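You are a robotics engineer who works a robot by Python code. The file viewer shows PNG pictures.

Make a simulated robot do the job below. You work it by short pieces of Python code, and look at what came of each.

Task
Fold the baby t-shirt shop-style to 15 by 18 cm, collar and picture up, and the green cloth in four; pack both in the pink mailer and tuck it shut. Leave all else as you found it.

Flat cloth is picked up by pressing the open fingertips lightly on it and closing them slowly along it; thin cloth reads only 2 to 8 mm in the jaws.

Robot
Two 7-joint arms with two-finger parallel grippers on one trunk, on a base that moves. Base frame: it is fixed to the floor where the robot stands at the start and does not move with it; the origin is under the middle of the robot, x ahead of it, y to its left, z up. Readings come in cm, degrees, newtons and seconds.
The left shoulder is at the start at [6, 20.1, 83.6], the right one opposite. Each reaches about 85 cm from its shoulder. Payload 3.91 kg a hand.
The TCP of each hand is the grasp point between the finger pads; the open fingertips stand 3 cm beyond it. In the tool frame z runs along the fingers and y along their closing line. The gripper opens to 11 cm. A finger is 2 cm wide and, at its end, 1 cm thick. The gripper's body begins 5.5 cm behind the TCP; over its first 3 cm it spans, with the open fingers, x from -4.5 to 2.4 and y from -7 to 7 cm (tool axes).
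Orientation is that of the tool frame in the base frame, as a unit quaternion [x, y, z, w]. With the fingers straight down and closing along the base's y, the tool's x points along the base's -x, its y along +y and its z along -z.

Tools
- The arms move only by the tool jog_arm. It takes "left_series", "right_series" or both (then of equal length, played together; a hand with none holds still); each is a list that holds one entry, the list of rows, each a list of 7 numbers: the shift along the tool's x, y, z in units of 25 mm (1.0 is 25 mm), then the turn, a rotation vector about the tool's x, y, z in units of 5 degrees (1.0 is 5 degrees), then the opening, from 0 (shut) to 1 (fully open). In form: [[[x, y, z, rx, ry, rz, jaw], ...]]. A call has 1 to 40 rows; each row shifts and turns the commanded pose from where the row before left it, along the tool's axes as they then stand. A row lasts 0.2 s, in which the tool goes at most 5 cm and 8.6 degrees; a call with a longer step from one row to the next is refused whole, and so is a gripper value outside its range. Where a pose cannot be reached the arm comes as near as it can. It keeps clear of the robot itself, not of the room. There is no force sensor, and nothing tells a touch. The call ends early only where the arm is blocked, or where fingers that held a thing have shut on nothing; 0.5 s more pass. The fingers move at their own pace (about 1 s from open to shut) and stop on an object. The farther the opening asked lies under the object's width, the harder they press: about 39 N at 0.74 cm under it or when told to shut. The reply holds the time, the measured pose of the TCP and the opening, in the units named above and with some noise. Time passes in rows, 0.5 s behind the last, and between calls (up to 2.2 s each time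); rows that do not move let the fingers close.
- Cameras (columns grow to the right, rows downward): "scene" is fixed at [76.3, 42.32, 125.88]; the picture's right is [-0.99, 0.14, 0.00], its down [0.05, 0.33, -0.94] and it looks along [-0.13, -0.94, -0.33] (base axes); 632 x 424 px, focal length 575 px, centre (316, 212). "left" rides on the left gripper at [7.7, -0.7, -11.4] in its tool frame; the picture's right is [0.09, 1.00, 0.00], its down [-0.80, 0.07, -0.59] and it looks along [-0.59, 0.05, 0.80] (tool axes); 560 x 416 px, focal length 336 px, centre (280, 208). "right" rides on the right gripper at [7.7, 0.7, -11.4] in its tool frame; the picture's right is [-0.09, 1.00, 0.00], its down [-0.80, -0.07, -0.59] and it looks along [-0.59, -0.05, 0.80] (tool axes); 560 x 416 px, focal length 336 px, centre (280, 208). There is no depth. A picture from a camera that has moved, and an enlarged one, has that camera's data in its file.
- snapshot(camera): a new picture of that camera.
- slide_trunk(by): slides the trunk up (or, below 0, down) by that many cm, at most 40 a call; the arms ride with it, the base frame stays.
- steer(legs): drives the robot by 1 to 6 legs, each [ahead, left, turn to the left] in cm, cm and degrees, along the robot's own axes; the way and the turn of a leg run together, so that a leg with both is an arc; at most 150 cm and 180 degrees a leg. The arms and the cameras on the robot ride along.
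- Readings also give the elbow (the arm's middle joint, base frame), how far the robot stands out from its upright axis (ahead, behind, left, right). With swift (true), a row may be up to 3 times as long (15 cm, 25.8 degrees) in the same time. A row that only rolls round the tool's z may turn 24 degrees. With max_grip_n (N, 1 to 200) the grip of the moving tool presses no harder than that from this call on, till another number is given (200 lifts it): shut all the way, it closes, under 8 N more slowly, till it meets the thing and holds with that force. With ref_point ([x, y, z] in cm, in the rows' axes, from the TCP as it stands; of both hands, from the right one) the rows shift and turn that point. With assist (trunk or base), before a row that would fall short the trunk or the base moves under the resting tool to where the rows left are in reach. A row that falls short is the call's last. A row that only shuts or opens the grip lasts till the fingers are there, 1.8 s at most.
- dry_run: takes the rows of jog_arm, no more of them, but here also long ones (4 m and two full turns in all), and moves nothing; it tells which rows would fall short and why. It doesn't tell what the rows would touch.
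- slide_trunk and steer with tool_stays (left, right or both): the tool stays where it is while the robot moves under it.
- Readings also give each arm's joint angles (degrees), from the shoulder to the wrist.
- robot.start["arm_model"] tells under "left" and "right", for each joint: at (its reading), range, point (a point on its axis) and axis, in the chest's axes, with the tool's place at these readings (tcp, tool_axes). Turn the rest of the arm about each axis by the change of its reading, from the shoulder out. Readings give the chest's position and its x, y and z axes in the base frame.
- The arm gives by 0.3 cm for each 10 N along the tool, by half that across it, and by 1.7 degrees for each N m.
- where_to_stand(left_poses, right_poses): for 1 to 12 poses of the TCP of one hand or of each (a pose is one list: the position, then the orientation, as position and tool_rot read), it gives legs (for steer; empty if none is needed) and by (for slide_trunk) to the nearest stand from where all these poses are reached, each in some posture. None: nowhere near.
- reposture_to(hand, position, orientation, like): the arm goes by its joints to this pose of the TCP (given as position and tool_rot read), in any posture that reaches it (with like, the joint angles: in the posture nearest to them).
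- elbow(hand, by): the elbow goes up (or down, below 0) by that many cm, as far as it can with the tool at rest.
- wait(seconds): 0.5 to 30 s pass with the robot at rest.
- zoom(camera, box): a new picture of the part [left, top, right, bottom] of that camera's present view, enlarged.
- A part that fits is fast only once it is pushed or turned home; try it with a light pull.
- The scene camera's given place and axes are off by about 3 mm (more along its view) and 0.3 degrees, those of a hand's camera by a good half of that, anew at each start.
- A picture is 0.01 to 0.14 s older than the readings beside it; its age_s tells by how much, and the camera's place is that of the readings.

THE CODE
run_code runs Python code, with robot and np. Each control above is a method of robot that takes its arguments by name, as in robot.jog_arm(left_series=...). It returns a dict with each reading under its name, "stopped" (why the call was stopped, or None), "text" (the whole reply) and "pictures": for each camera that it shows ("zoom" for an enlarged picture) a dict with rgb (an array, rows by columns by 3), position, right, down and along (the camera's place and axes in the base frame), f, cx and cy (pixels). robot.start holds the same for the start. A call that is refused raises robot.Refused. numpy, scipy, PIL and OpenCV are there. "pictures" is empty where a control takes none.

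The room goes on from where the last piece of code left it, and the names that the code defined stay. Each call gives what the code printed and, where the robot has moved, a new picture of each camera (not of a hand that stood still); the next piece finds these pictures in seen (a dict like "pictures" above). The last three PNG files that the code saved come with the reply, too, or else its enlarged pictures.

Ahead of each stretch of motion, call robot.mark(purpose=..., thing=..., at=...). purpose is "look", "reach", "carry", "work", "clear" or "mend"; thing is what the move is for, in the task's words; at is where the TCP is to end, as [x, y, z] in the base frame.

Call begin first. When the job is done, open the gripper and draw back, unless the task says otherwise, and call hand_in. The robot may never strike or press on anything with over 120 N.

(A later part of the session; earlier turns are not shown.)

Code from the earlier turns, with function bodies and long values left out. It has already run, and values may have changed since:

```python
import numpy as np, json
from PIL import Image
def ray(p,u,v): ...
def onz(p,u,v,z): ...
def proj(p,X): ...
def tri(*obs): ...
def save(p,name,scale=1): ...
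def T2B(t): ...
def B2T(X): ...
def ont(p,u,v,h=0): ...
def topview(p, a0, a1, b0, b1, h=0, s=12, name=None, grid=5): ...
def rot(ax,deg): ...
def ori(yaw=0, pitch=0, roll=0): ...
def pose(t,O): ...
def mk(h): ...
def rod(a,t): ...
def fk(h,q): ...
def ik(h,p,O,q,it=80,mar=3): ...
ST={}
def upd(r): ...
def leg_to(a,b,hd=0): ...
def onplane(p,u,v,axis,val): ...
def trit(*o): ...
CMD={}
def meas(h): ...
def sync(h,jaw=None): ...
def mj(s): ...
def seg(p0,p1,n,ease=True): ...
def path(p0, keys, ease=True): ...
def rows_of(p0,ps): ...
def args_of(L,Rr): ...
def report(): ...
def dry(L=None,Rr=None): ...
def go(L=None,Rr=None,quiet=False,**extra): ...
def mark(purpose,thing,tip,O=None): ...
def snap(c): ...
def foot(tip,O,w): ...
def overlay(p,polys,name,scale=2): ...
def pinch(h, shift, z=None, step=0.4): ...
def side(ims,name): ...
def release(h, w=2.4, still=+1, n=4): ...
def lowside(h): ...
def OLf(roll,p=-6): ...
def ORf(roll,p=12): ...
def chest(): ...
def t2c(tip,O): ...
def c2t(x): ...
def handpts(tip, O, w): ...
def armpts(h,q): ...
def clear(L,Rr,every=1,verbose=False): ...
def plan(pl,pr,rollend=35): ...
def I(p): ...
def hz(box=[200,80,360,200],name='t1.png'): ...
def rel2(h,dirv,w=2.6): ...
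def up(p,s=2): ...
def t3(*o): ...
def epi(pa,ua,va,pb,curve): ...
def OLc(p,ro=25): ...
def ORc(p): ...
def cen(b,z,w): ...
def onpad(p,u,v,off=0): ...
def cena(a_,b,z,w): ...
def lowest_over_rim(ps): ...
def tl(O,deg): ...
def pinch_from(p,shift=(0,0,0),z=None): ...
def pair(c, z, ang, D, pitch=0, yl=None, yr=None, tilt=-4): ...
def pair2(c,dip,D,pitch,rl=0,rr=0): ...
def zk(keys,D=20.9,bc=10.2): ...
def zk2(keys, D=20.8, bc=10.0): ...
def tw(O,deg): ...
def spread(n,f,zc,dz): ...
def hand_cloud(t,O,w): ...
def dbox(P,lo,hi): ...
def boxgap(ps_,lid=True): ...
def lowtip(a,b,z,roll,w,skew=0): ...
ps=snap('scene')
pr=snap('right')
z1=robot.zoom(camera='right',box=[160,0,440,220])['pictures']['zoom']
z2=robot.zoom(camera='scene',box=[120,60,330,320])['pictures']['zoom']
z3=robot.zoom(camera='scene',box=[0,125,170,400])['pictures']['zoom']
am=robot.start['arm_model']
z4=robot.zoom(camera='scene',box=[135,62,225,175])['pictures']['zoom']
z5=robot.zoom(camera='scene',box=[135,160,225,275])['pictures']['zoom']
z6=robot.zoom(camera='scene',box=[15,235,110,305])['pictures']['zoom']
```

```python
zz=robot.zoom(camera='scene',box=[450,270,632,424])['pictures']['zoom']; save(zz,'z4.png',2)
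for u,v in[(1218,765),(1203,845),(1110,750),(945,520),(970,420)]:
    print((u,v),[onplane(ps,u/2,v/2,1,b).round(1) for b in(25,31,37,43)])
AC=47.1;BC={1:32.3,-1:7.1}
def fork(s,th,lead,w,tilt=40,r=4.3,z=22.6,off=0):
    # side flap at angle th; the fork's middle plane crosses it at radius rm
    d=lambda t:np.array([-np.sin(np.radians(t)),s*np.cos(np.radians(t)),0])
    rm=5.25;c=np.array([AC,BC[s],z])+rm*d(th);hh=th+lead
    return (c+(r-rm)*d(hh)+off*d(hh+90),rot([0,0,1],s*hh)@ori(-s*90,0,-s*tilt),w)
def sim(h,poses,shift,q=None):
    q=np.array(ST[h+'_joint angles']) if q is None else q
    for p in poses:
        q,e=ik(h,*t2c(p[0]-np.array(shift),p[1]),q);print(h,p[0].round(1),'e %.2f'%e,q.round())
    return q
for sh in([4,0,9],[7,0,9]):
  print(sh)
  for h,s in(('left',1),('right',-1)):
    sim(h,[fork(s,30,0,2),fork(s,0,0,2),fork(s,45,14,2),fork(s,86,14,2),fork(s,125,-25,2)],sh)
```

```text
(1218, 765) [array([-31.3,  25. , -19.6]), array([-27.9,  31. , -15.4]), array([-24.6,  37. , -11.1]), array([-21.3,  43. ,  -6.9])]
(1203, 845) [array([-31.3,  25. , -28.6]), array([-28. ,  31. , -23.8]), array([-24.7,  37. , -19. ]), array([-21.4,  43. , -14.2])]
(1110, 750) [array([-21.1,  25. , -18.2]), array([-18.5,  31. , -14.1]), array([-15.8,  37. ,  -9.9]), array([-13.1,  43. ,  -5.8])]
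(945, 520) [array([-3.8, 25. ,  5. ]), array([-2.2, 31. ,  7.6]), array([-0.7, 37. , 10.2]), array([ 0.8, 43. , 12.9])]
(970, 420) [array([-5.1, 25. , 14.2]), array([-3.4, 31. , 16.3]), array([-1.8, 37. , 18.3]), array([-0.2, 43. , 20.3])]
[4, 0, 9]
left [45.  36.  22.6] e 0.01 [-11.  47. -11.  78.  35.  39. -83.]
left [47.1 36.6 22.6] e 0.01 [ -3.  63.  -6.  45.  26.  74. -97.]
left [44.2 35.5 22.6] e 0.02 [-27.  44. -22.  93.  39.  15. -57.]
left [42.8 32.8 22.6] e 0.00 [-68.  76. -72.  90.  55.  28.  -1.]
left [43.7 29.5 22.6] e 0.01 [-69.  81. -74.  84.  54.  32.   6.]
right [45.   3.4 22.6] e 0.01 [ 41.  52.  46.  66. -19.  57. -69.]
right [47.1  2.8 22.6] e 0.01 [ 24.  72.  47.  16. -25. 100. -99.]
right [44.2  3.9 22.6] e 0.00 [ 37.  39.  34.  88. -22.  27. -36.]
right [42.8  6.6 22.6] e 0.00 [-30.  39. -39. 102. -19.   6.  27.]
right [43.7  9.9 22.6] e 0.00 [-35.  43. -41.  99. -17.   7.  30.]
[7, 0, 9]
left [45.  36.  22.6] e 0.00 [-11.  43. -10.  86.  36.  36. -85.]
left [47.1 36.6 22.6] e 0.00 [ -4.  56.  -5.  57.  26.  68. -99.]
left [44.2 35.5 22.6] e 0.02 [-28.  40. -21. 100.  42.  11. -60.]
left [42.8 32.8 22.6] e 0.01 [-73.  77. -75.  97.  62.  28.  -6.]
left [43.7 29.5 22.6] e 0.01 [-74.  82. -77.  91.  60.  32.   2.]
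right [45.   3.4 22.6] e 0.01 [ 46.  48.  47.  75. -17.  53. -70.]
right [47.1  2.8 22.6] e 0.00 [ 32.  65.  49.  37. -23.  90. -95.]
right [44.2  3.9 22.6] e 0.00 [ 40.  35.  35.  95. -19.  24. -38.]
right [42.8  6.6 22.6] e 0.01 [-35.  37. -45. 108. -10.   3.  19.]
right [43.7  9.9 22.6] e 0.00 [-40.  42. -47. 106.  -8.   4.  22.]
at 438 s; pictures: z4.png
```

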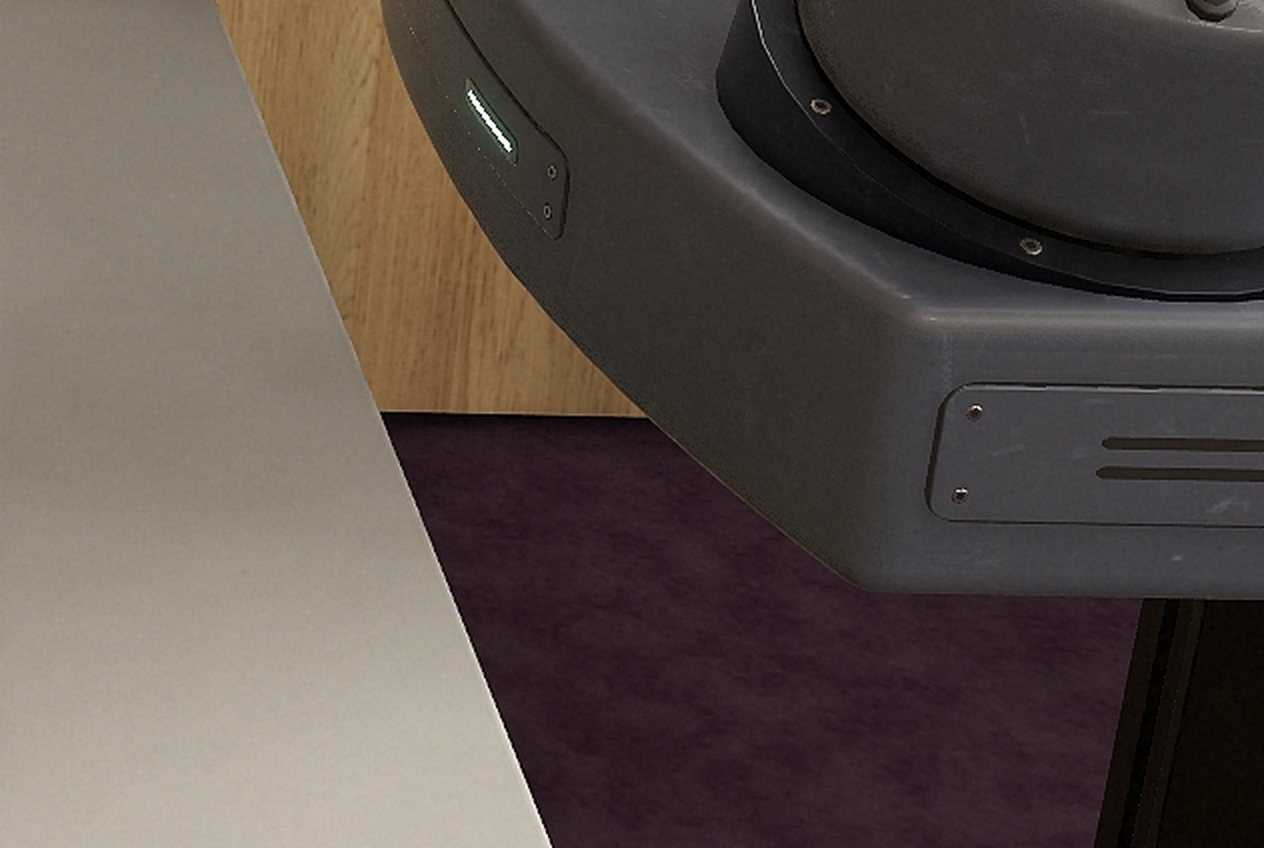

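```python
def fork(s,th,lead,w,tilt=25,r=4.3,z=22.0,off=0,back=0):
    d=lambda t:np.array([-np.sin(np.radians(t)),s*np.cos(np.radians(t)),0])
    rm=5.25;c=np.array([AC,BC[s],z])+rm*d(th);hh=th+lead;O=rot([0,0,1],s*hh)@ori(-s*90,0,-s*tilt)
    return (c+(r-rm)*d(hh)+off*d(hh+90)-back*O[:,2],O,w)
SH=np.array([6,0,9.])
for h,s in(('left',1),('right',-1)):
    sim(h,[fork(s,0,12,3,back=9),fork(s,0,12,2),fork(s,45,14,2),fork(s,86,14,2),fork(s,125,-15,2)],SH)
hv=fork(-1,0,12,3,back=9)
Rr=path(CMD['right'],[((33,10,19),ori(35,0,12),3.6,6),(hv[0]-SH,hv[1],3,7)])
OH=ori(-90,0,8)
L=path(CMD['left'],[((26,39,18),ori(-90,0,-8),5.5,7),((35.2,30.2,12),OH,6.5,7),((35.6,29.4,8),OH,6.5,4)])
dry(L,Rr);clear(L,Rr,2);print(boxgap(L),boxgap(Rr))
```

```text
left [46.5 40.3 30.2] e 0.01 [-13.  48. -15.  55.  16.  73. -79.]
left [47.3 36.6 22. ] e 0.00 [-14.  56. -14.  58.  17.  62. -80.]
left [44.2 35.5 22. ] e 0.00 [-35.  48. -32.  84.  20.  34. -33.]
left [42.8 32.8 22. ] e 0.00 [-58.  63. -57.  83.  26.  39.  17.]
left [43.7 29.6 22. ] e 0.00 [-60.  71. -61.  74.  27.  48.  31.]
right [46.5 -0.9 30.2] e 0.00 [ 26.  53.  37.  38. -24.  90. -83.]
right [47.3  2.8 22. ] e 0.00 [ 27.  57.  36.  48. -25.  77. -80.]
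right [44.2  3.9 22. ] e 0.01 [ 25.  38.  23.  83. -26.  42. -27.]
right [42.8  6.6 22. ] e 0.00 [ -6.  34.  -6.  93. -38.  33.  36.]
right [43.7  9.8 22. ] e 0.02 [-15.  39. -12.  90. -39.  37.  52.]
left_series 18 rows; max step 2.5 cm 2.3 deg
right_series 18 rows; max step 2.6 cm 6.5 deg
every row is in reach
arm gap [22.6 22.6 22.4 22.7 24.2 24.6 23.1 21.  20.5] q [-33.  68. -17.  53. -10.  72. -61.] [ 26.  53.  37.  38. -24.  90. -83.]
[19.6 18.5 17.  15.3 13.8 12.4 11.2 10.1  9.   7.9  7.   6.1  5.2  4.5
  3.5  2.6  2.2  2.1] [8.3 8.  7.7 7.3 6.9 6.6 6.4 5.8 5.  3.7 2.9 2.9 2.8]
at 438 s; pictures: scene
```

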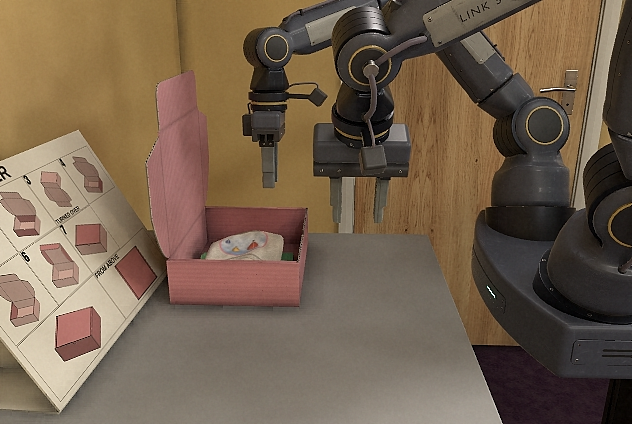

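```python
print('wall foot',ont(pr,10/2,326/2,-80).round(),ont(pr,135/2,312/2,-80).round(),'door foot',ont(ps,1000/2,692/2,-80).round())
if ont(ps,1000/2,692/2,-80)[1]<-60:
    mark('reach','baby t-shirt hem',L[-1][0],OH);r=go(L,Rr)
    pl=snap('left');pr=snap('right')
    z1=robot.zoom(camera='left',box=[130,20,430,245])['pictures']['zoom'];save(z1,'z1.png',2)
```

```text
wall foot [ 72. -75. -80.] [ 72. -53. -80.] door foot [-46. -84. -80.]
t 442.8
left tip [35.65 29.44  7.98] err [ 0.05  0.04 -0.02] rot err 0.1 w 6.36 q [-33.0, 67.7, -17.5, 54.3, -9.7, 71.2, -61.3]
right tip [40.41 -0.95 21.27] err [-0.1  -0.01  0.11] rot err 0.2 w 3.0 q [26.0, 51.7, 37.0, 39.4, -23.8, 89.7, -82.3]
at 443 s; pictures: scene, right, left, z1.png
```

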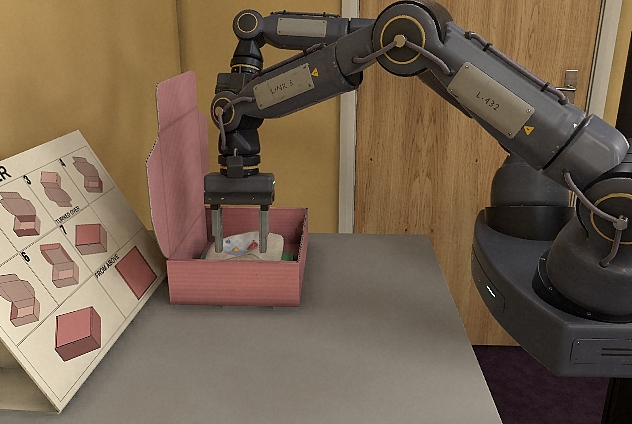

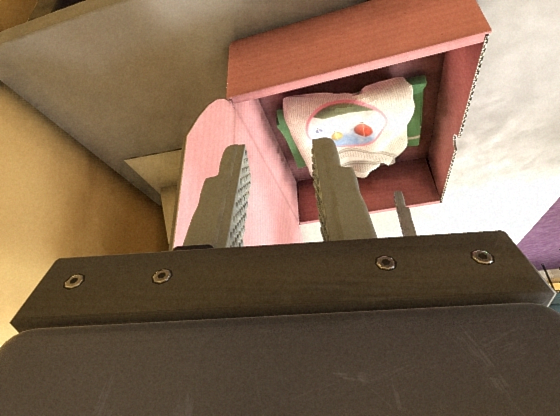

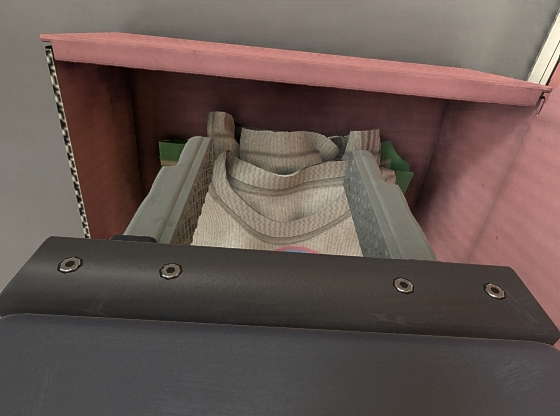

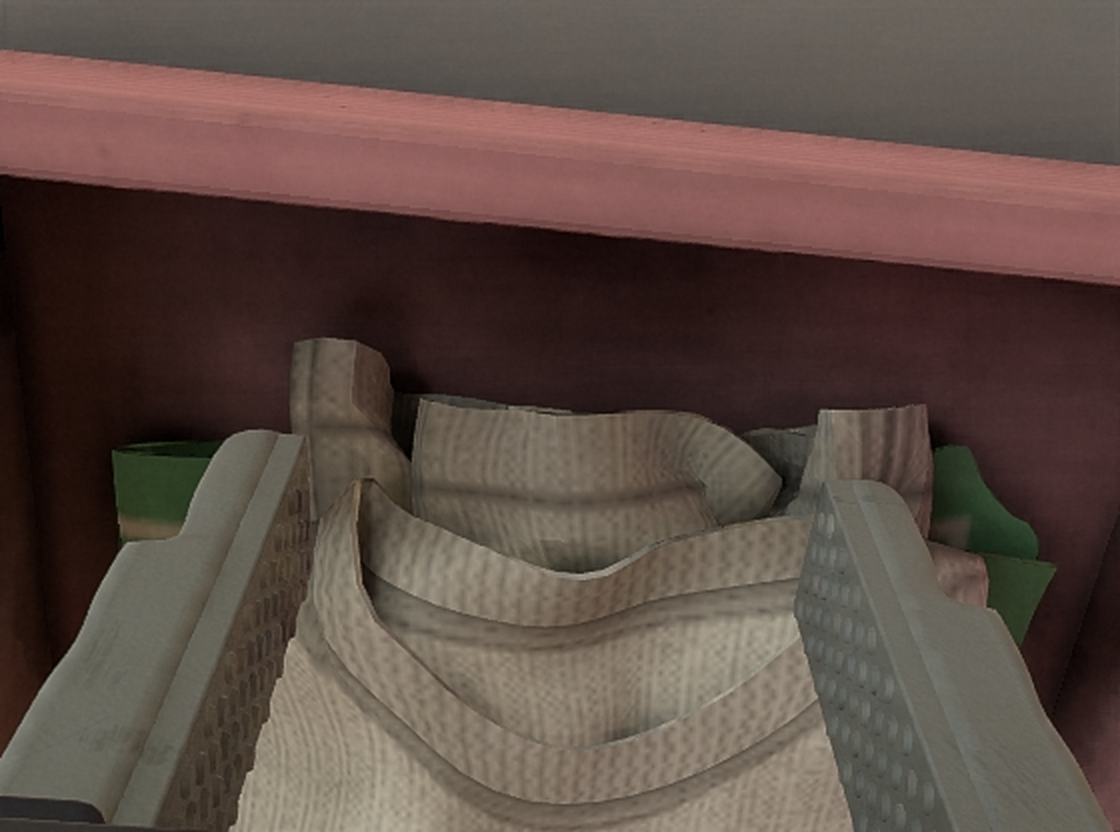

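```python
z2=robot.zoom(camera='right',box=[270,70,430,195])['pictures']['zoom'];save(z2,'z2.png',2)
for nm,(u,v) in [('near tube L',(293,343)),('near tube R',(388,358)),('mid L',(420,400)),('mid R',(690,415)),('mid R2',(782,482)),('far tube L',(820,410)),('far tube R',(926,405)),('collar near',(365,480)),('collar mid',(580,578)),('collar far',(810,517)),('green near',(112,452)),('green far',(968,448)),('green far2',(1055,565))]:
    print(nm,[ont(z1,u/2,v/2,h).round(1)[:2] for h in(1,2,3,4)])
print('wall inner',ont(z1,0,176/2,7.85).round(2),ont(z1,560,286/2,7.85).round(2))
```

```text
near tube L [array([31. , 29.7]), array([31.2, 29.9]), array([31.4, 30.1]), array([31.6, 30.4])]
near tube R [array([32.7, 29.5]), array([32.8, 29.8]), array([32.9, 30. ]), array([33. , 30.3])]
mid L [array([33.3, 28.8]), array([33.4, 29.1]), array([33.4, 29.4]), array([33.5, 29.7])]
mid R [array([38.2, 29. ]), array([38.1, 29.2]), array([37.9, 29.5]), array([37.8, 29.8])]
mid R2 [array([40.1, 27.9]), array([39.9, 28.2]), array([39.6, 28.5]), array([39.4, 28.8])]
far tube L [array([40.6, 29.3]), array([40.3, 29.5]), array([40.1, 29.8]), array([39.8, 30. ])]
far tube R [array([42.5, 29.5]), array([42.1, 29.8]), array([41.8, 30. ]), array([41.5, 30.3])]
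collar near [array([32.3, 27.2]), array([32.4, 27.6]), array([32.6, 27.9]), array([32.7, 28.3])]
collar mid [array([36.5, 25.6]), array([36.4, 26. ]), array([36.4, 26.4]), array([36.3, 26.9])]
collar far [array([40.8, 27.2]), array([40.5, 27.6]), array([40.2, 27.9]), array([40. , 28.3])]
green near [array([27.7, 27.4]), array([28. , 27.7]), array([28.3, 28.1]), array([28.7, 28.4])]
green far [array([43.4, 28.8]), array([43.1, 29.1]), array([42.7, 29.4]), array([42.3, 29.6])]
green far2 [array([45.7, 26.6]), array([45.2, 27. ]), array([44.7, 27.4]), array([44.3, 27.8])]
wall inner [28.93 32.94  7.85] [42.21 32.85  7.85]
at 443 s; pictures: z2.png
```

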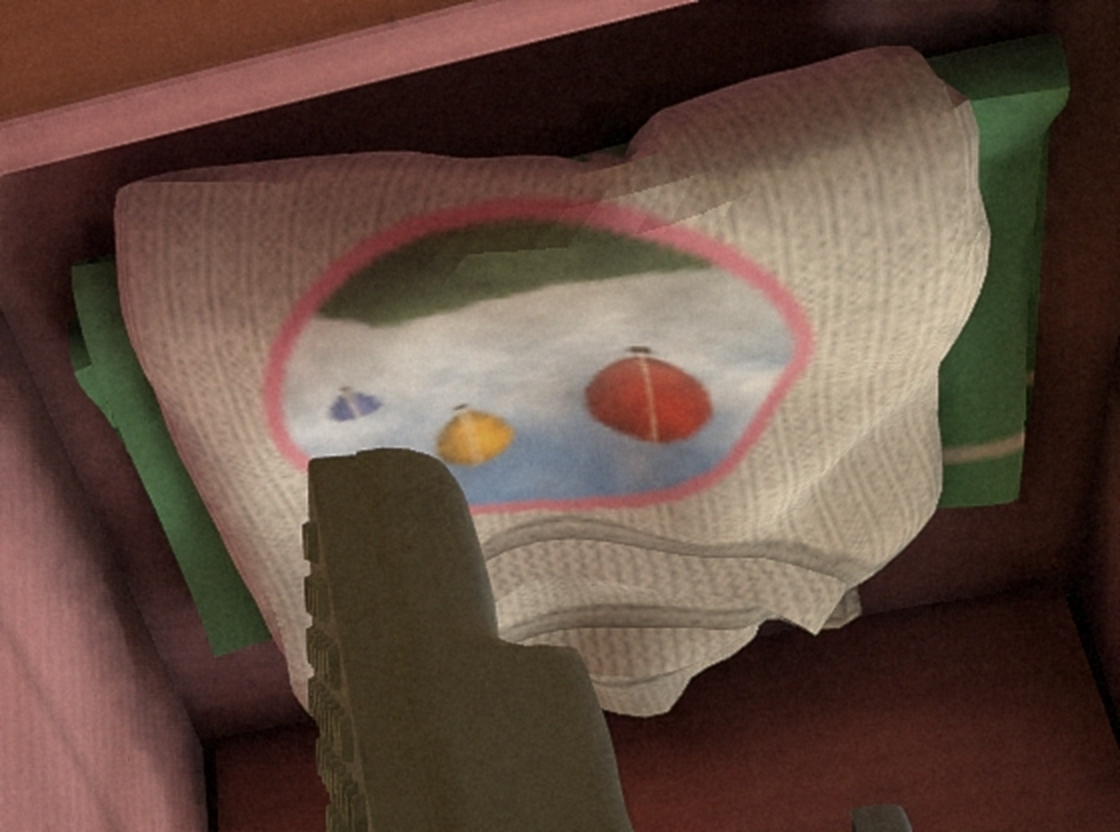

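```python
for nm,p1,p2 in [('collar near tip',(365,480),(818,633)),('mid hem peak',(690,415),(660,714)),('near tube',(293,343),(858,615)),('collar seam',(565,810),(575,525)),('green near corner',(112,452),(1018,498)),('green far',(1055,565),(217,656))]:
    print(nm,t3((z1,)+p1,(z2,)+p2))
z3=robot.zoom(camera='scene',box=[190,205,310,285])['pictures']['zoom'];save(z3,'z3.png',2)
```

```text
collar near tip (array([32.52, 28.13,  3.57]), [0.11, 0.11])
mid hem peak (array([36.81, 29.73,  4.01]), [0.97, 0.97])
near tube (array([31.26, 29.94,  2.13]), [0.04, 0.04])
collar seam (array([36.71, 22.18,  3.99]), [0.23, 0.23])
green near corner (array([27.92, 27.6 ,  1.58]), [0.05, 0.05])
green far (array([45.19, 26.99,  1.92]), [0.06, 0.06])
at 443 s; pictures: z3.png
```

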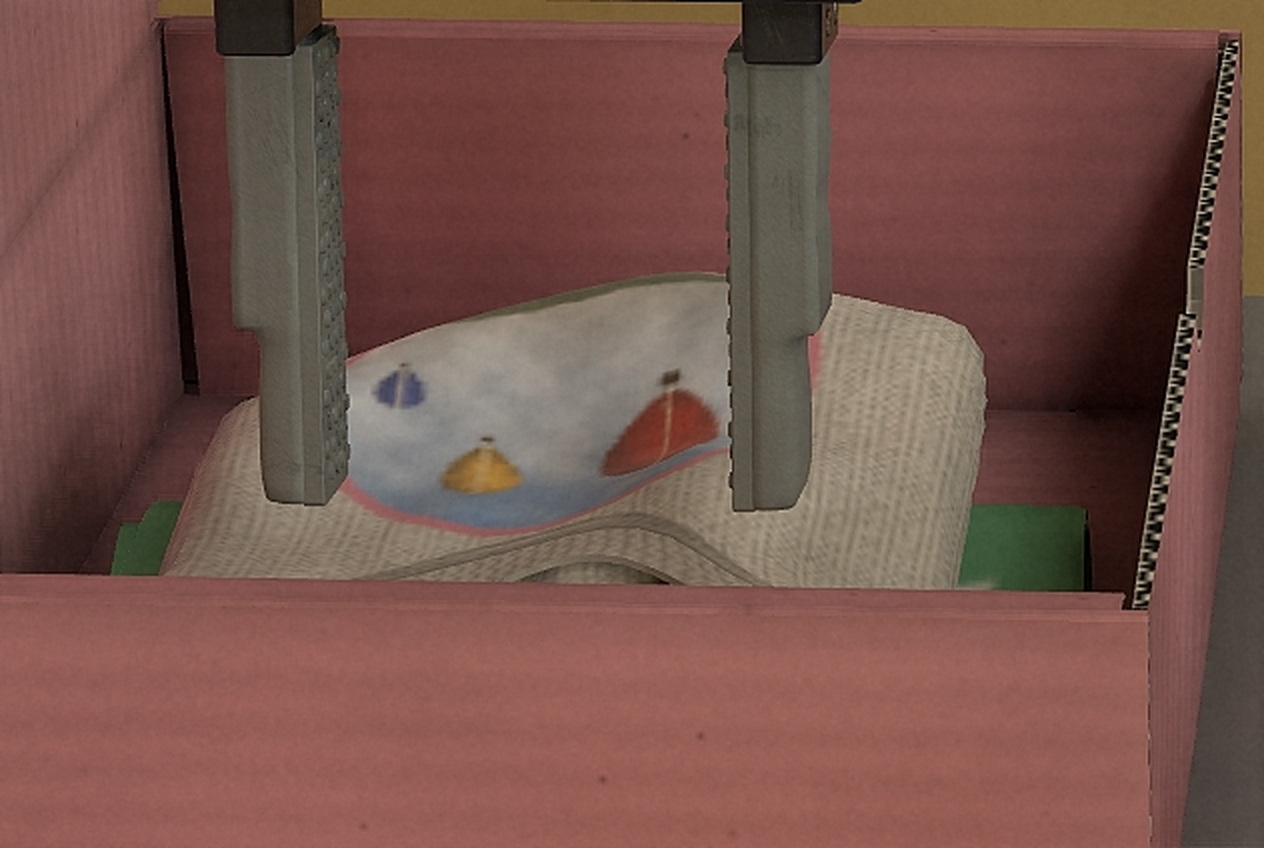

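```python
OH=ori(-90,0,4)
L=path(CMD['left'],[((36.4,29.6,4),OH,8.0,4),((36.4,29.55,0.95),OH,8.0,4)])
t=L[-1][0]
L+=[(t,OH,w) for w in(8.0,8.5,9.0,9.5,10.0,10.5,11,11)]
print(boxgap(L))
if 'every row' in robot.dry_run(**args_of(L,None)[0])['text']:
    mark('work','baby t-shirt hem',t,OH);r=go(L)
    z1=robot.zoom(camera='left',box=[60,20,500,300])['pictures']['zoom'];save(z1,'z1.png',2)
    z2=robot.zoom(camera='right',box=[270,70,430,195])['pictures']['zoom'];save(z2,'z2.png',2)
```

```text
[2.1 2.  1.9 1.9 1.9 1.9 1.9 1.9 1.9 1.9 1.9 1.9 1.9 1.9 1.9 1.9]
t 446.4
left tip [36.43 29.61  0.94] err [ 0.03  0.06 -0.01] rot err 0.2 w 11.0 q [-29.0, 73.1, -17.0, 55.5, -6.9, 61.8, -63.5]
right tip [40.44 -0.96 21.27] err [-0.06 -0.01  0.11] rot err 0.1 w 3.0 q [25.9, 51.8, 37.0, 39.3, -23.8, 89.7, -82.3]
at 446 s; pictures: scene, left, z1.png, z2.png
```

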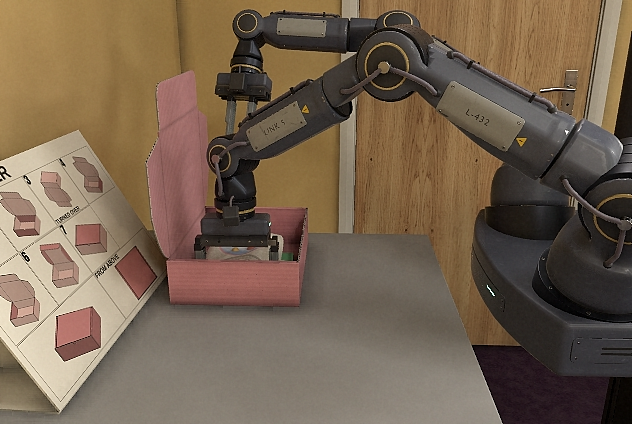

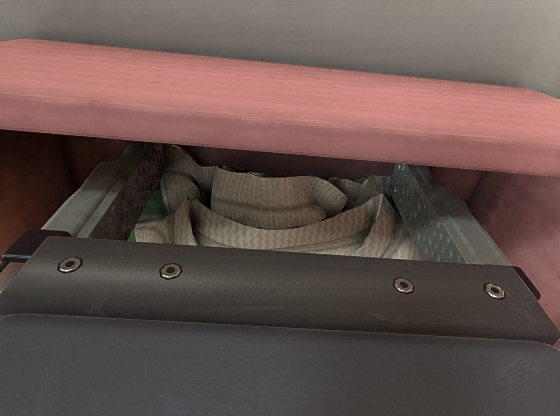

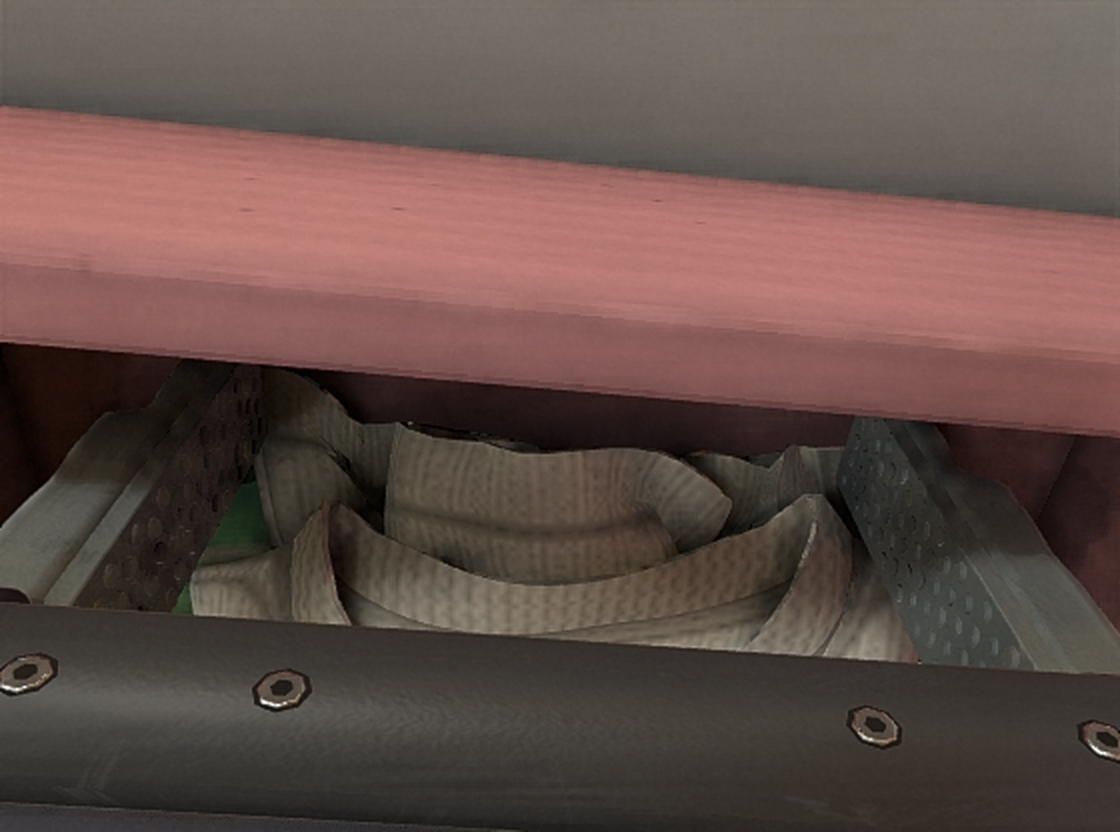

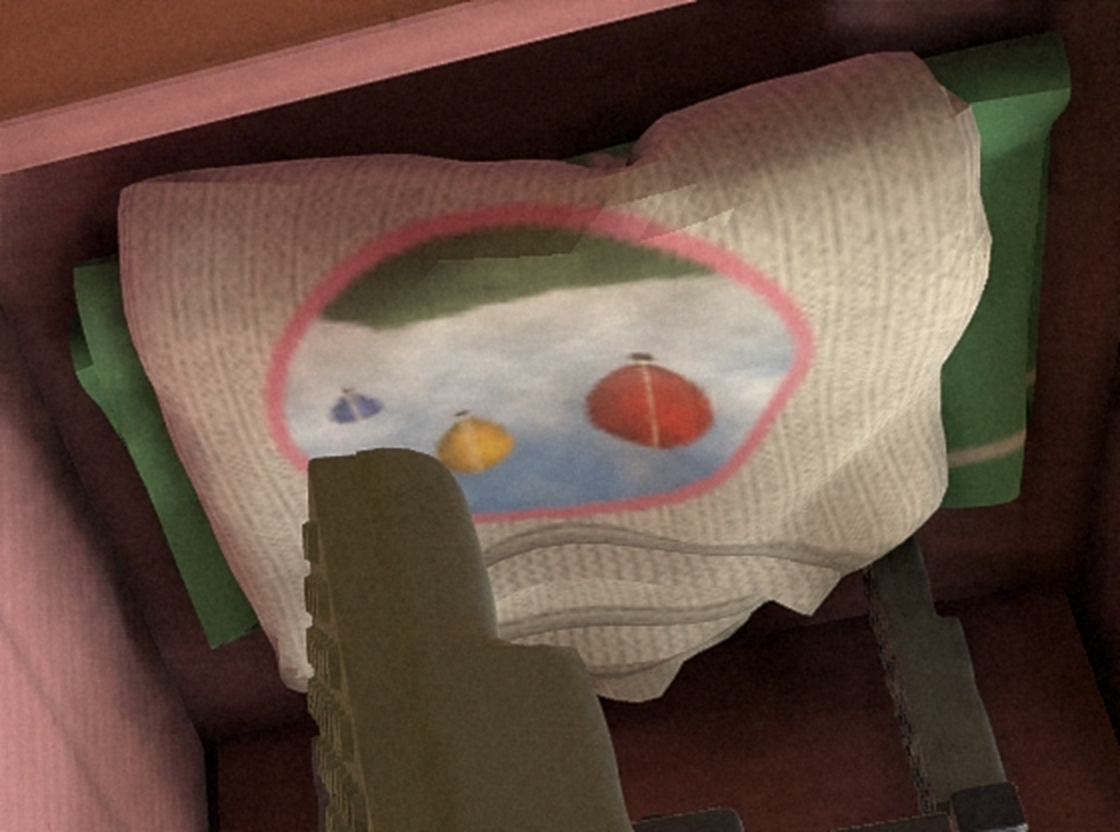

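```python
L=path(CMD['left'],[((36.4,29.6,3.5),OH,11,3),((36.4,29.8,11),ori(-90,0,0),9,5)])
mark('clear','baby t-shirt hem',L[-1][0],OH);r=go(L)
z1=robot.zoom(camera='left',box=[130,20,430,245])['pictures']['zoom'];save(z1,'z1.png',2)
z2=robot.zoom(camera='right',box=[270,70,430,195])['pictures']['zoom'];save(z2,'z2.png',2)
```

```text
t 448.5
left tip [36.41 29.85 11.01] err [0.01 0.05 0.01] rot err 0.2 w 9.01 q [-29.6, 62.5, -14.8, 55.7, -6.0, 70.1, -65.7]
right tip [40.44 -0.96 21.27] err [-0.06 -0.01  0.11] rot err 0.1 w 3.0 q [25.9, 51.9, 37.0, 39.3, -23.8, 89.7, -82.3]
at 448 s; pictures: scene, left, z1.png, z2.png
```

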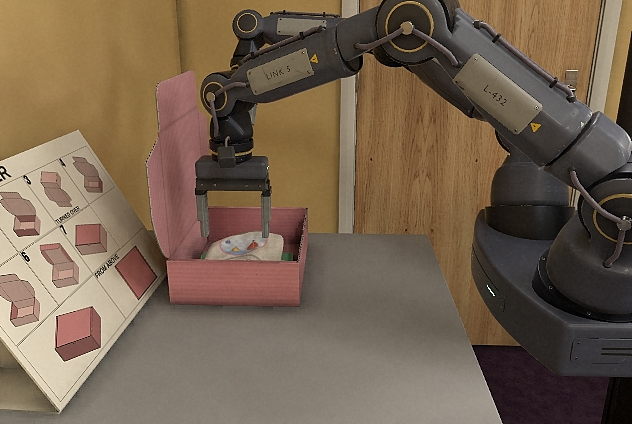

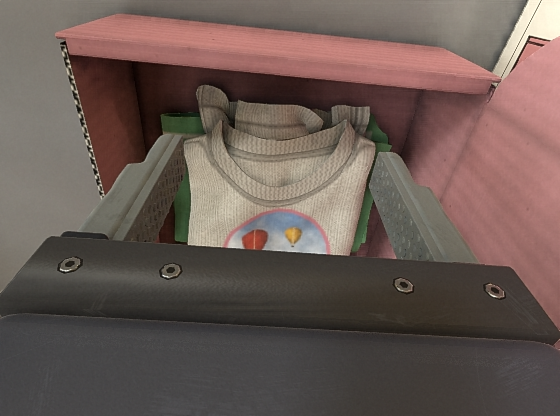

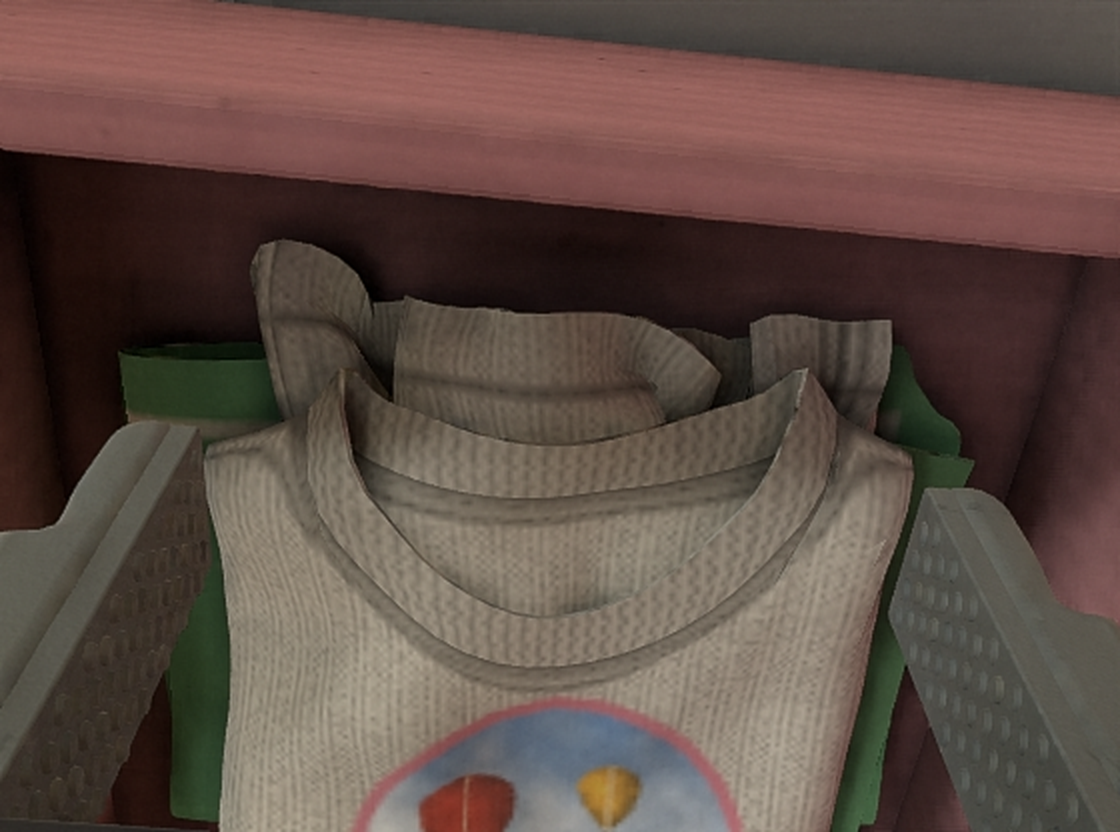

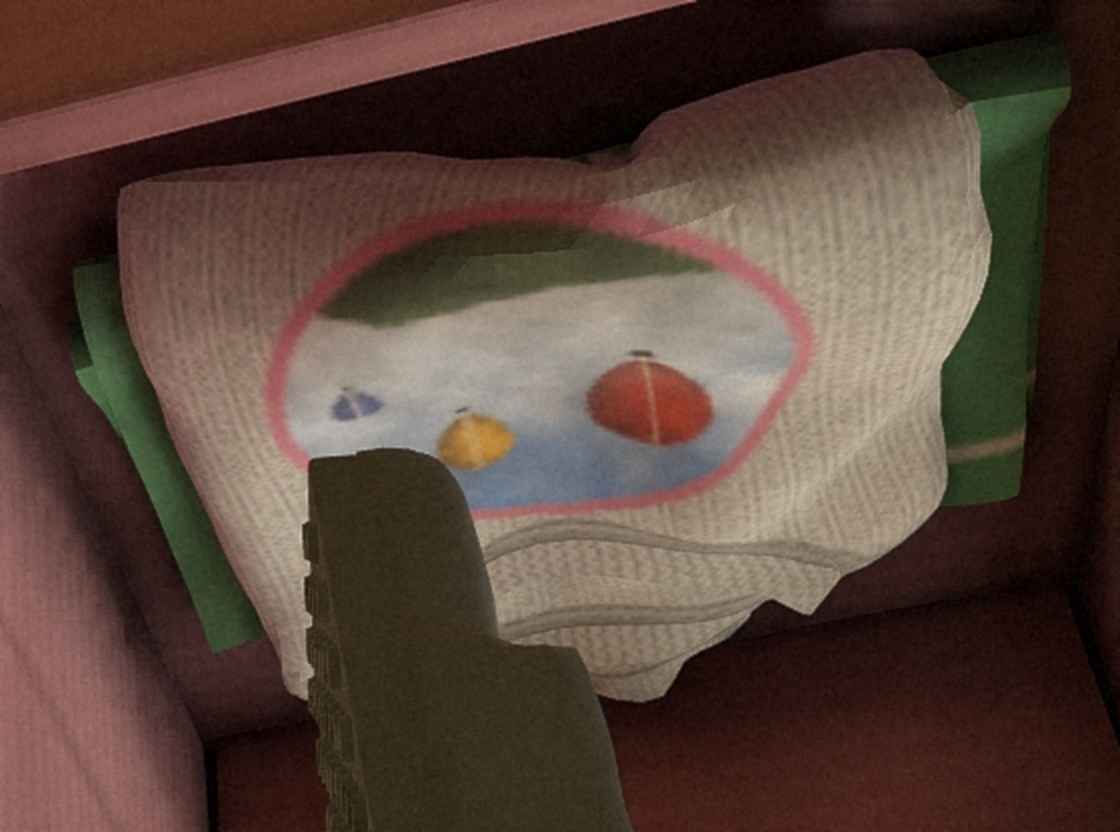

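```python
for nm,(u,v),h in [('near hem',(255,262),1.6),('far hem',(890,322),1.6),('near sh',(205,450),2.8),('far sh',(912,455),2.8),('mid',(520,310),2.2)]:
    print(nm,ont(z1,u/2,v/2,h).round(1))
hv=fork(1,0,12,3,back=9)
L=path(CMD['left'],[((37.8,35.5,17),ori(-85,0,-13),6,4),(hv[0]-SH,hv[1],3,5)])
print(boxgap(L));dry(L,None)
if boxgap(L).min()>1.5:
    mark('reach','pink mailer side flaps',hv[0],hv[1]);r=go(L)
    r=upd(robot.slide_trunk(by=9));print(r['stopped']);sync('left');sync('right');report()
    print(ST['trunk travel left (down, up)'],ST['chest position'],ST['stands out'])
    print(leg_to(-16.6,30.8,0))
```

```text
near hem [30.7 29.7  1.6]
far hem [43.  29.6  1.6]
near sh [29.7 26.3  2.8]
far sh [43.7 27.4  2.8]
mid [35.7 29.4  2.2]
[3.9 4.2 3.7 3.3 2.8 2.2 1.6 1.7 2.3]
left_series 9 rows; max step 2.9 cm 3.5 deg
every row is in reach
t 450.6
left tip [40.55 40.52 21.22] err [0.04 0.17 0.06] rot err 0.3 w 2.96 q [-9.3, 47.2, -6.2, 55.8, 8.9, 71.5, -76.2]
right tip [40.43 -0.92 21.29] err [-0.07  0.03  0.13] rot err 0.3 w 3.0 q [26.0, 51.9, 37.0, 39.3, -23.8, 89.7, -82.3]
None
left tip [40.52 40.47 30.09] err [0. 0. 0.] rot err 0.0 w 2.96 q [-10.3, 47.1, -8.3, 56.0, 10.5, 71.5, -76.9]
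right tip [40.47 -0.95 30.19] err [0. 0. 0.] rot err 0.0 w 3.0 q [26.3, 52.1, 38.2, 39.3, -24.7, 89.9, -82.0]
[-58.8, 0.2] [18.76, -36.31, 114.37] [69.0, 29.0, 30.0, 47.0]
[5.9628973723574195, -0.012242082725285678, 0.0]
at 452 s; pictures: scene, right, left
```

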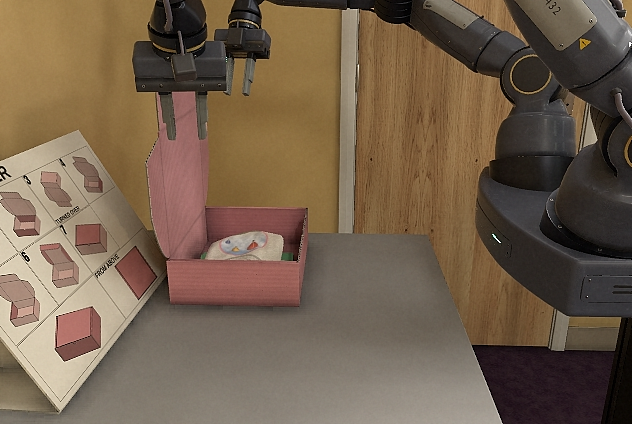

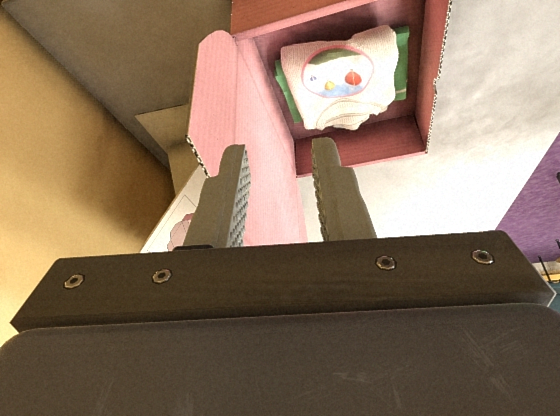

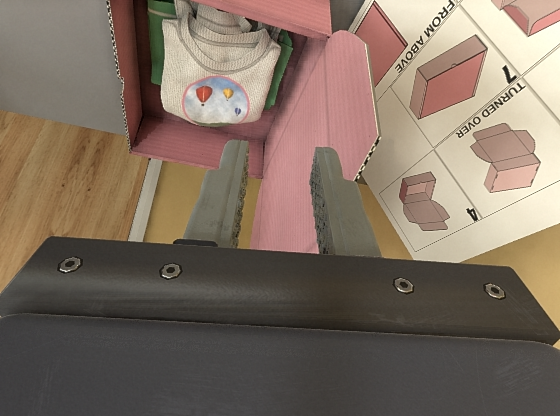

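```python
plA=snap('left');prA=snap('right')
r=upd(robot.steer(legs=[leg_to(-16.6,30.8,0)]));print(r['stopped']);sync('left');sync('right');report()
print(B2T(list(ST['robot x, y, heading'][:2])+[80]),ST['robot x, y, heading'])
plB=snap('left');prB=snap('right')
side([Image.fromarray(p['rgb']).crop((150,0,450,300)).resize((900,900),Image.LANCZOS) for p in(plA,plB)],'z1.png')
side([Image.fromarray(p['rgb']).crop((130,0,430,300)).resize((900,900),Image.LANCZOS) for p in(prA,prB)],'z2.png')
```

```text
None
left tip [46.53 40.46 30.2 ] err [0. 0. 0.] rot err 0.0 w 2.96 q [-10.4, 47.1, -8.3, 56.1, 10.5, 71.6, -76.9]
right tip [46.48 -0.93 30.3 ] err [0. 0. 0.] rot err 0.0 w 3.0 q [26.3, 52.0, 38.2, 39.3, -24.7, 89.9, -82.0]
[-16.65  30.48   0.  ] [24.5, -37.32, -10.6]
at 454 s; pictures: scene, right, left, z1.png, z2.png
```

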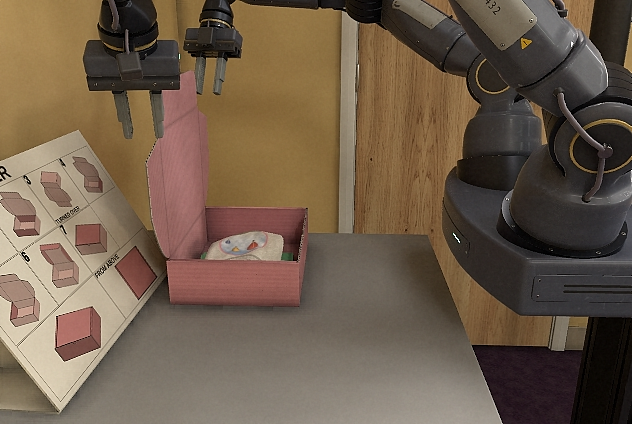

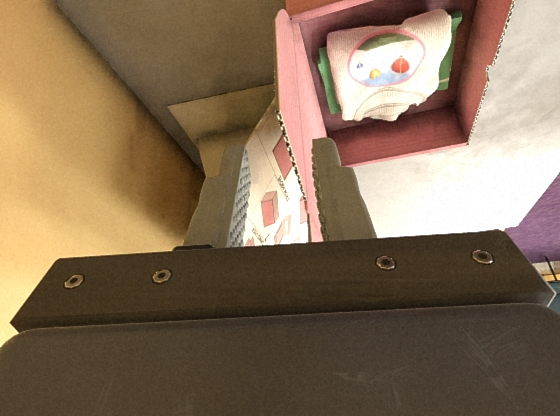

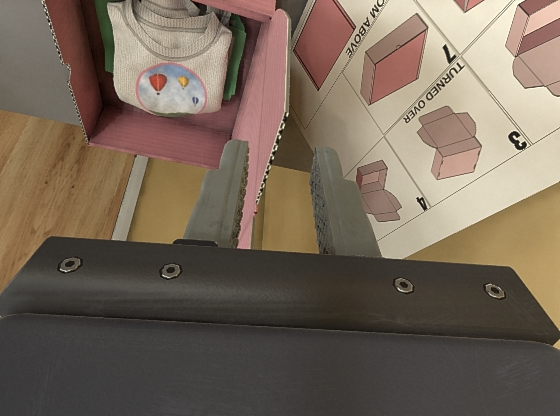

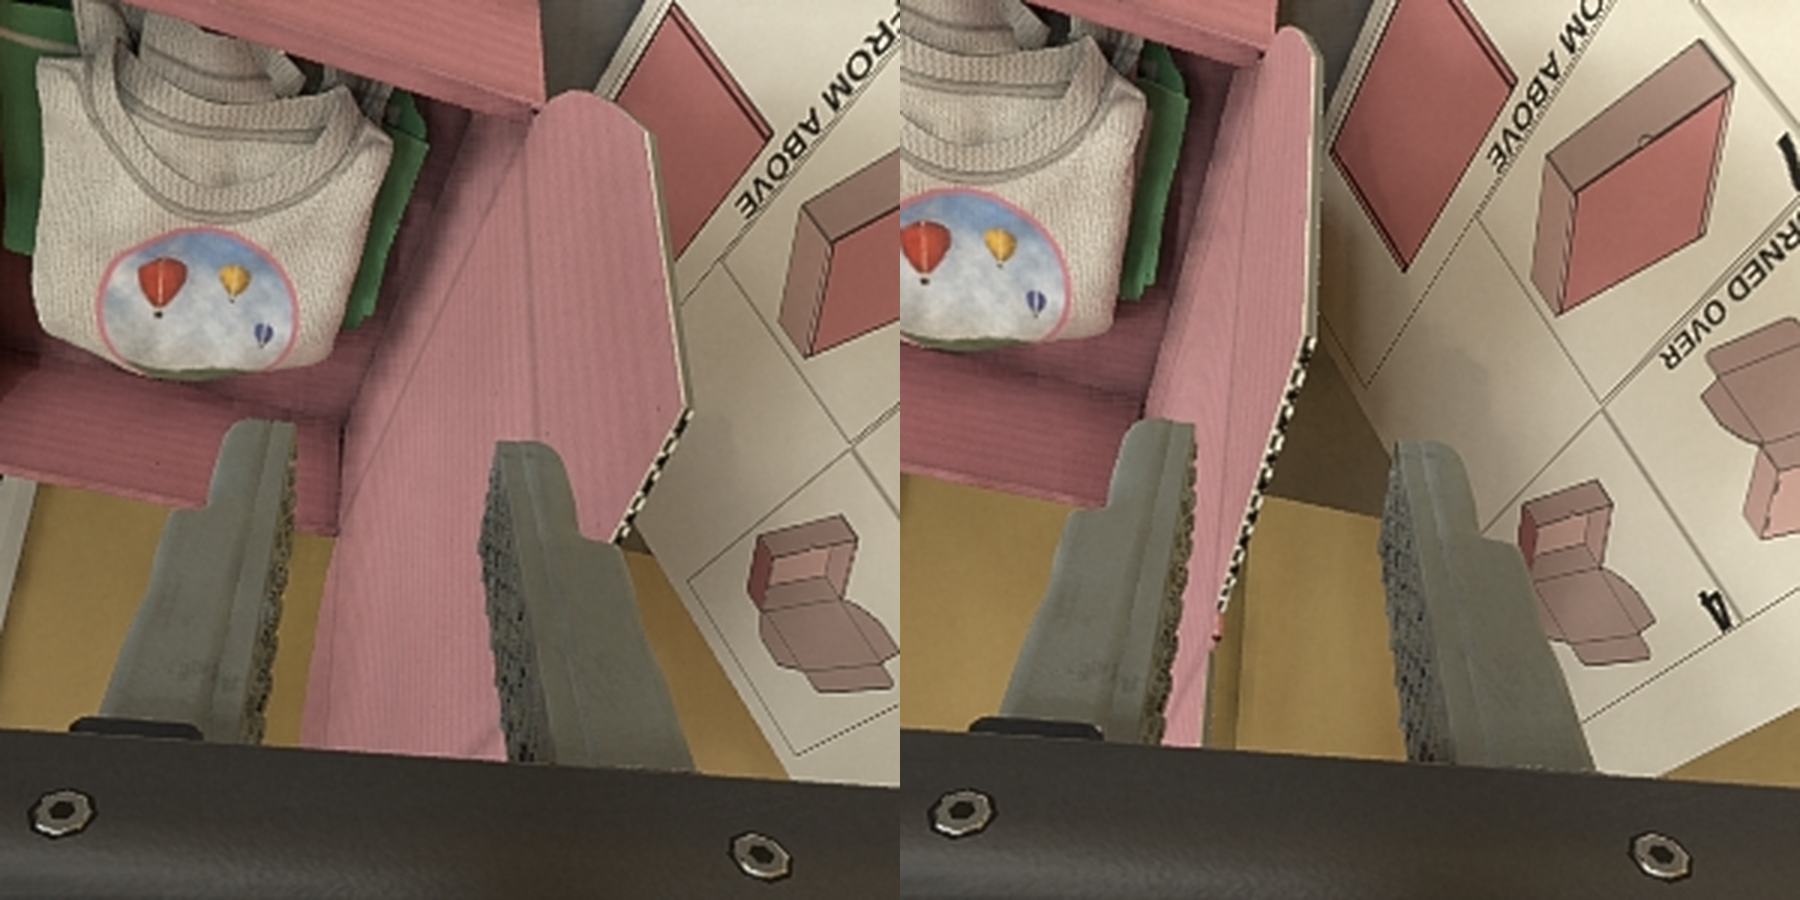

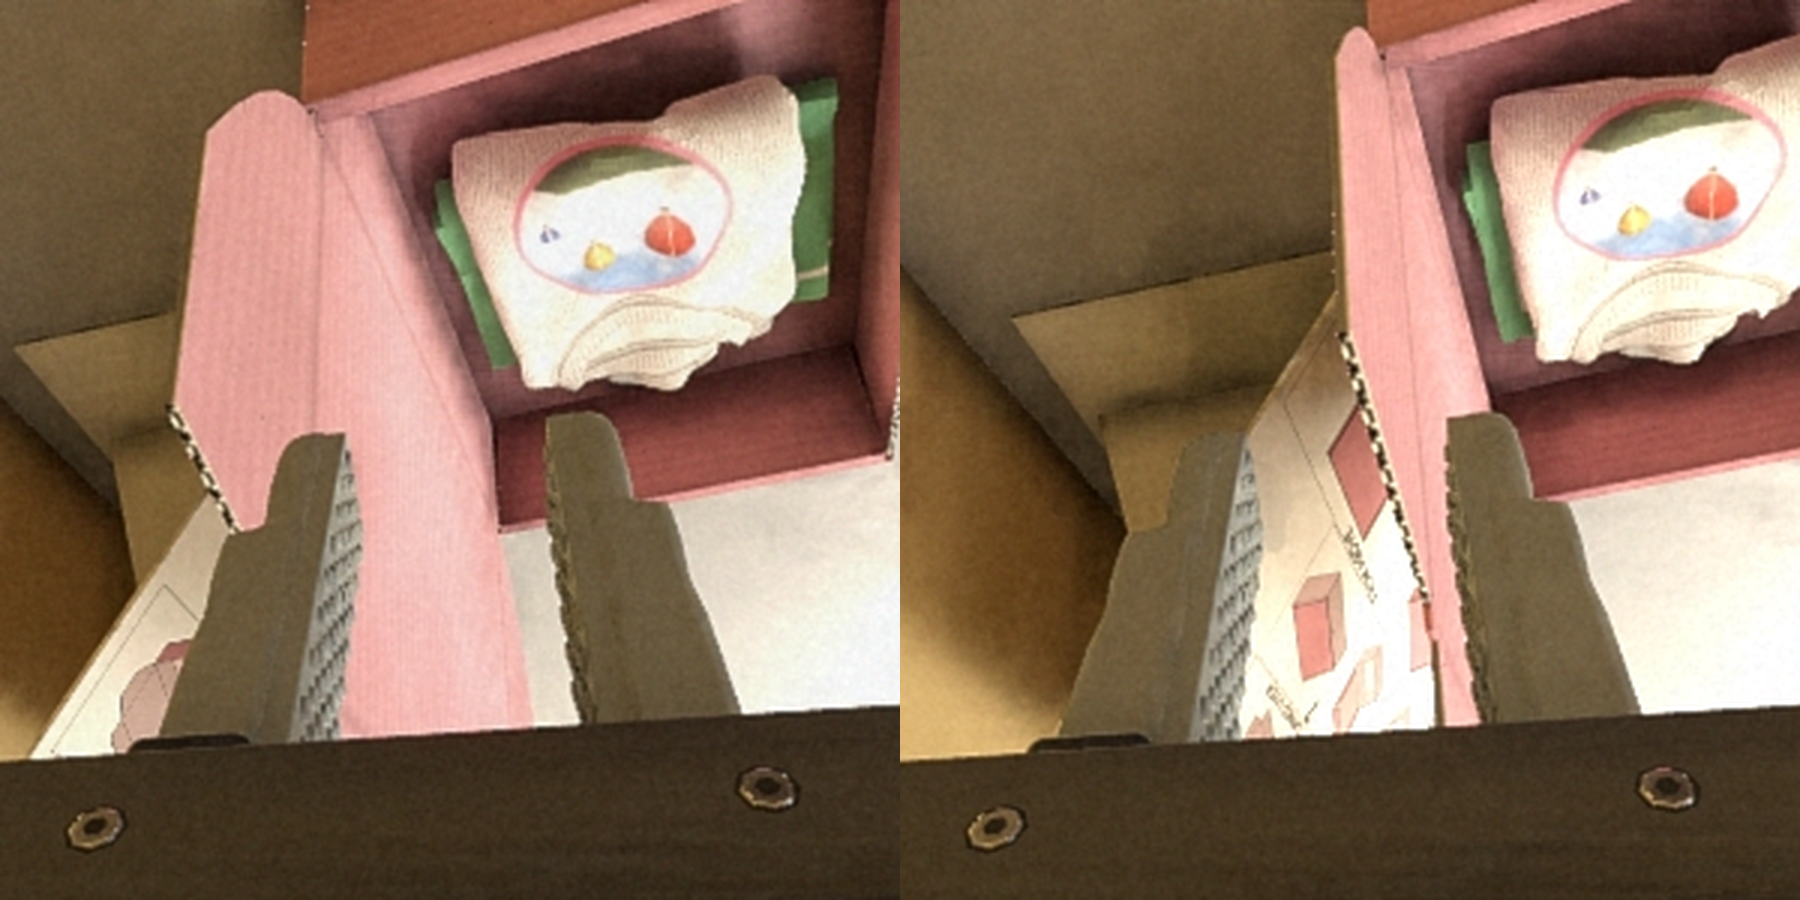

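```python
def tq(pA,pB,x0,a,b): return trit((pA,x0+a[0]/3,a[1]/3),(pB,x0+b[0]/3,b[1]/3))
print('L top',tq(plA,plB,150,(689,410),(409,338)));print('L low',tq(plA,plB,150,(649,132),(417,57)));print('L hinge',tq(plA,plB,150,(532,120),(364,64)))
print('R top',tq(prA,prB,130,(171,404),(445,333)));print('R low',tq(prA,prB,130,(207,133),(437,55)));print('R hinge',tq(prA,prB,130,(320,128),(486,70)))
for aa in(46.9,47.1,47.3):
  print(aa,'L crease',onplane(plA,150+535/3,400/3,0,aa).round(2),onplane(plA,150+528/3,200/3,0,aa).round(2),'R crease',onplane(prA,130+313/3,400/3,0,aa).round(2),onplane(prA,130+320/3,200/3,0,aa).round(2))
print('L flap top at crease',onplane(plB,150+322/3,612/3,1,32.4).round(2),onplane(plB,150+315/3,645/3,1,32.4).round(2))
print('R flap top at crease',onplane(prB,130+527/3,600/3,1,7.1).round(2),onplane(prB,130+533/3,637/3,1,7.1).round(2))
ps=snap('scene');z4=robot.zoom(camera='scene',box=[135,100,225,215])['pictures']['zoom']; save(z4,'z4.png',2)
```

```text
L top (array([47.13, 39.43, 26.03]), [0.01, 0.01])
L low (array([47.12, 39.42, 17.19]), [0.01, 0.01])
L hinge (array([47.12, 33.1 ,  7.96]), [0.03, 0.03])
R top (array([46.8 ,  0.58, 25.6 ]), [0.02, 0.02])
R low (array([46.62,  0.38, 17.03]), [0.02, 0.02])
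R hinge (array([46.65,  6.91,  7.89]), [0.06, 0.06])
46.9 L crease [46.9  32.72 20.23] [46.9  32.91 11.94] R crease [46.9   7.75 19.47] [46.9   7.72 10.61]
47.1 L crease [47.1  32.3  19.83] [47.1  32.5  11.36] R crease [47.1   8.18 19.05] [47.1   8.15 10.02]
47.3 L crease [47.3  31.88 19.42] [47.3  32.08 10.79] R crease [47.3   8.62 18.64] [47.3   8.58  9.42]
L flap top at crease [47.2  32.4  28.28] [47.09 32.4  29.19]
R flap top at crease [46.83  7.1  28.11] [46.76  7.1  29.12]
at 454 s; pictures: z4.png
```

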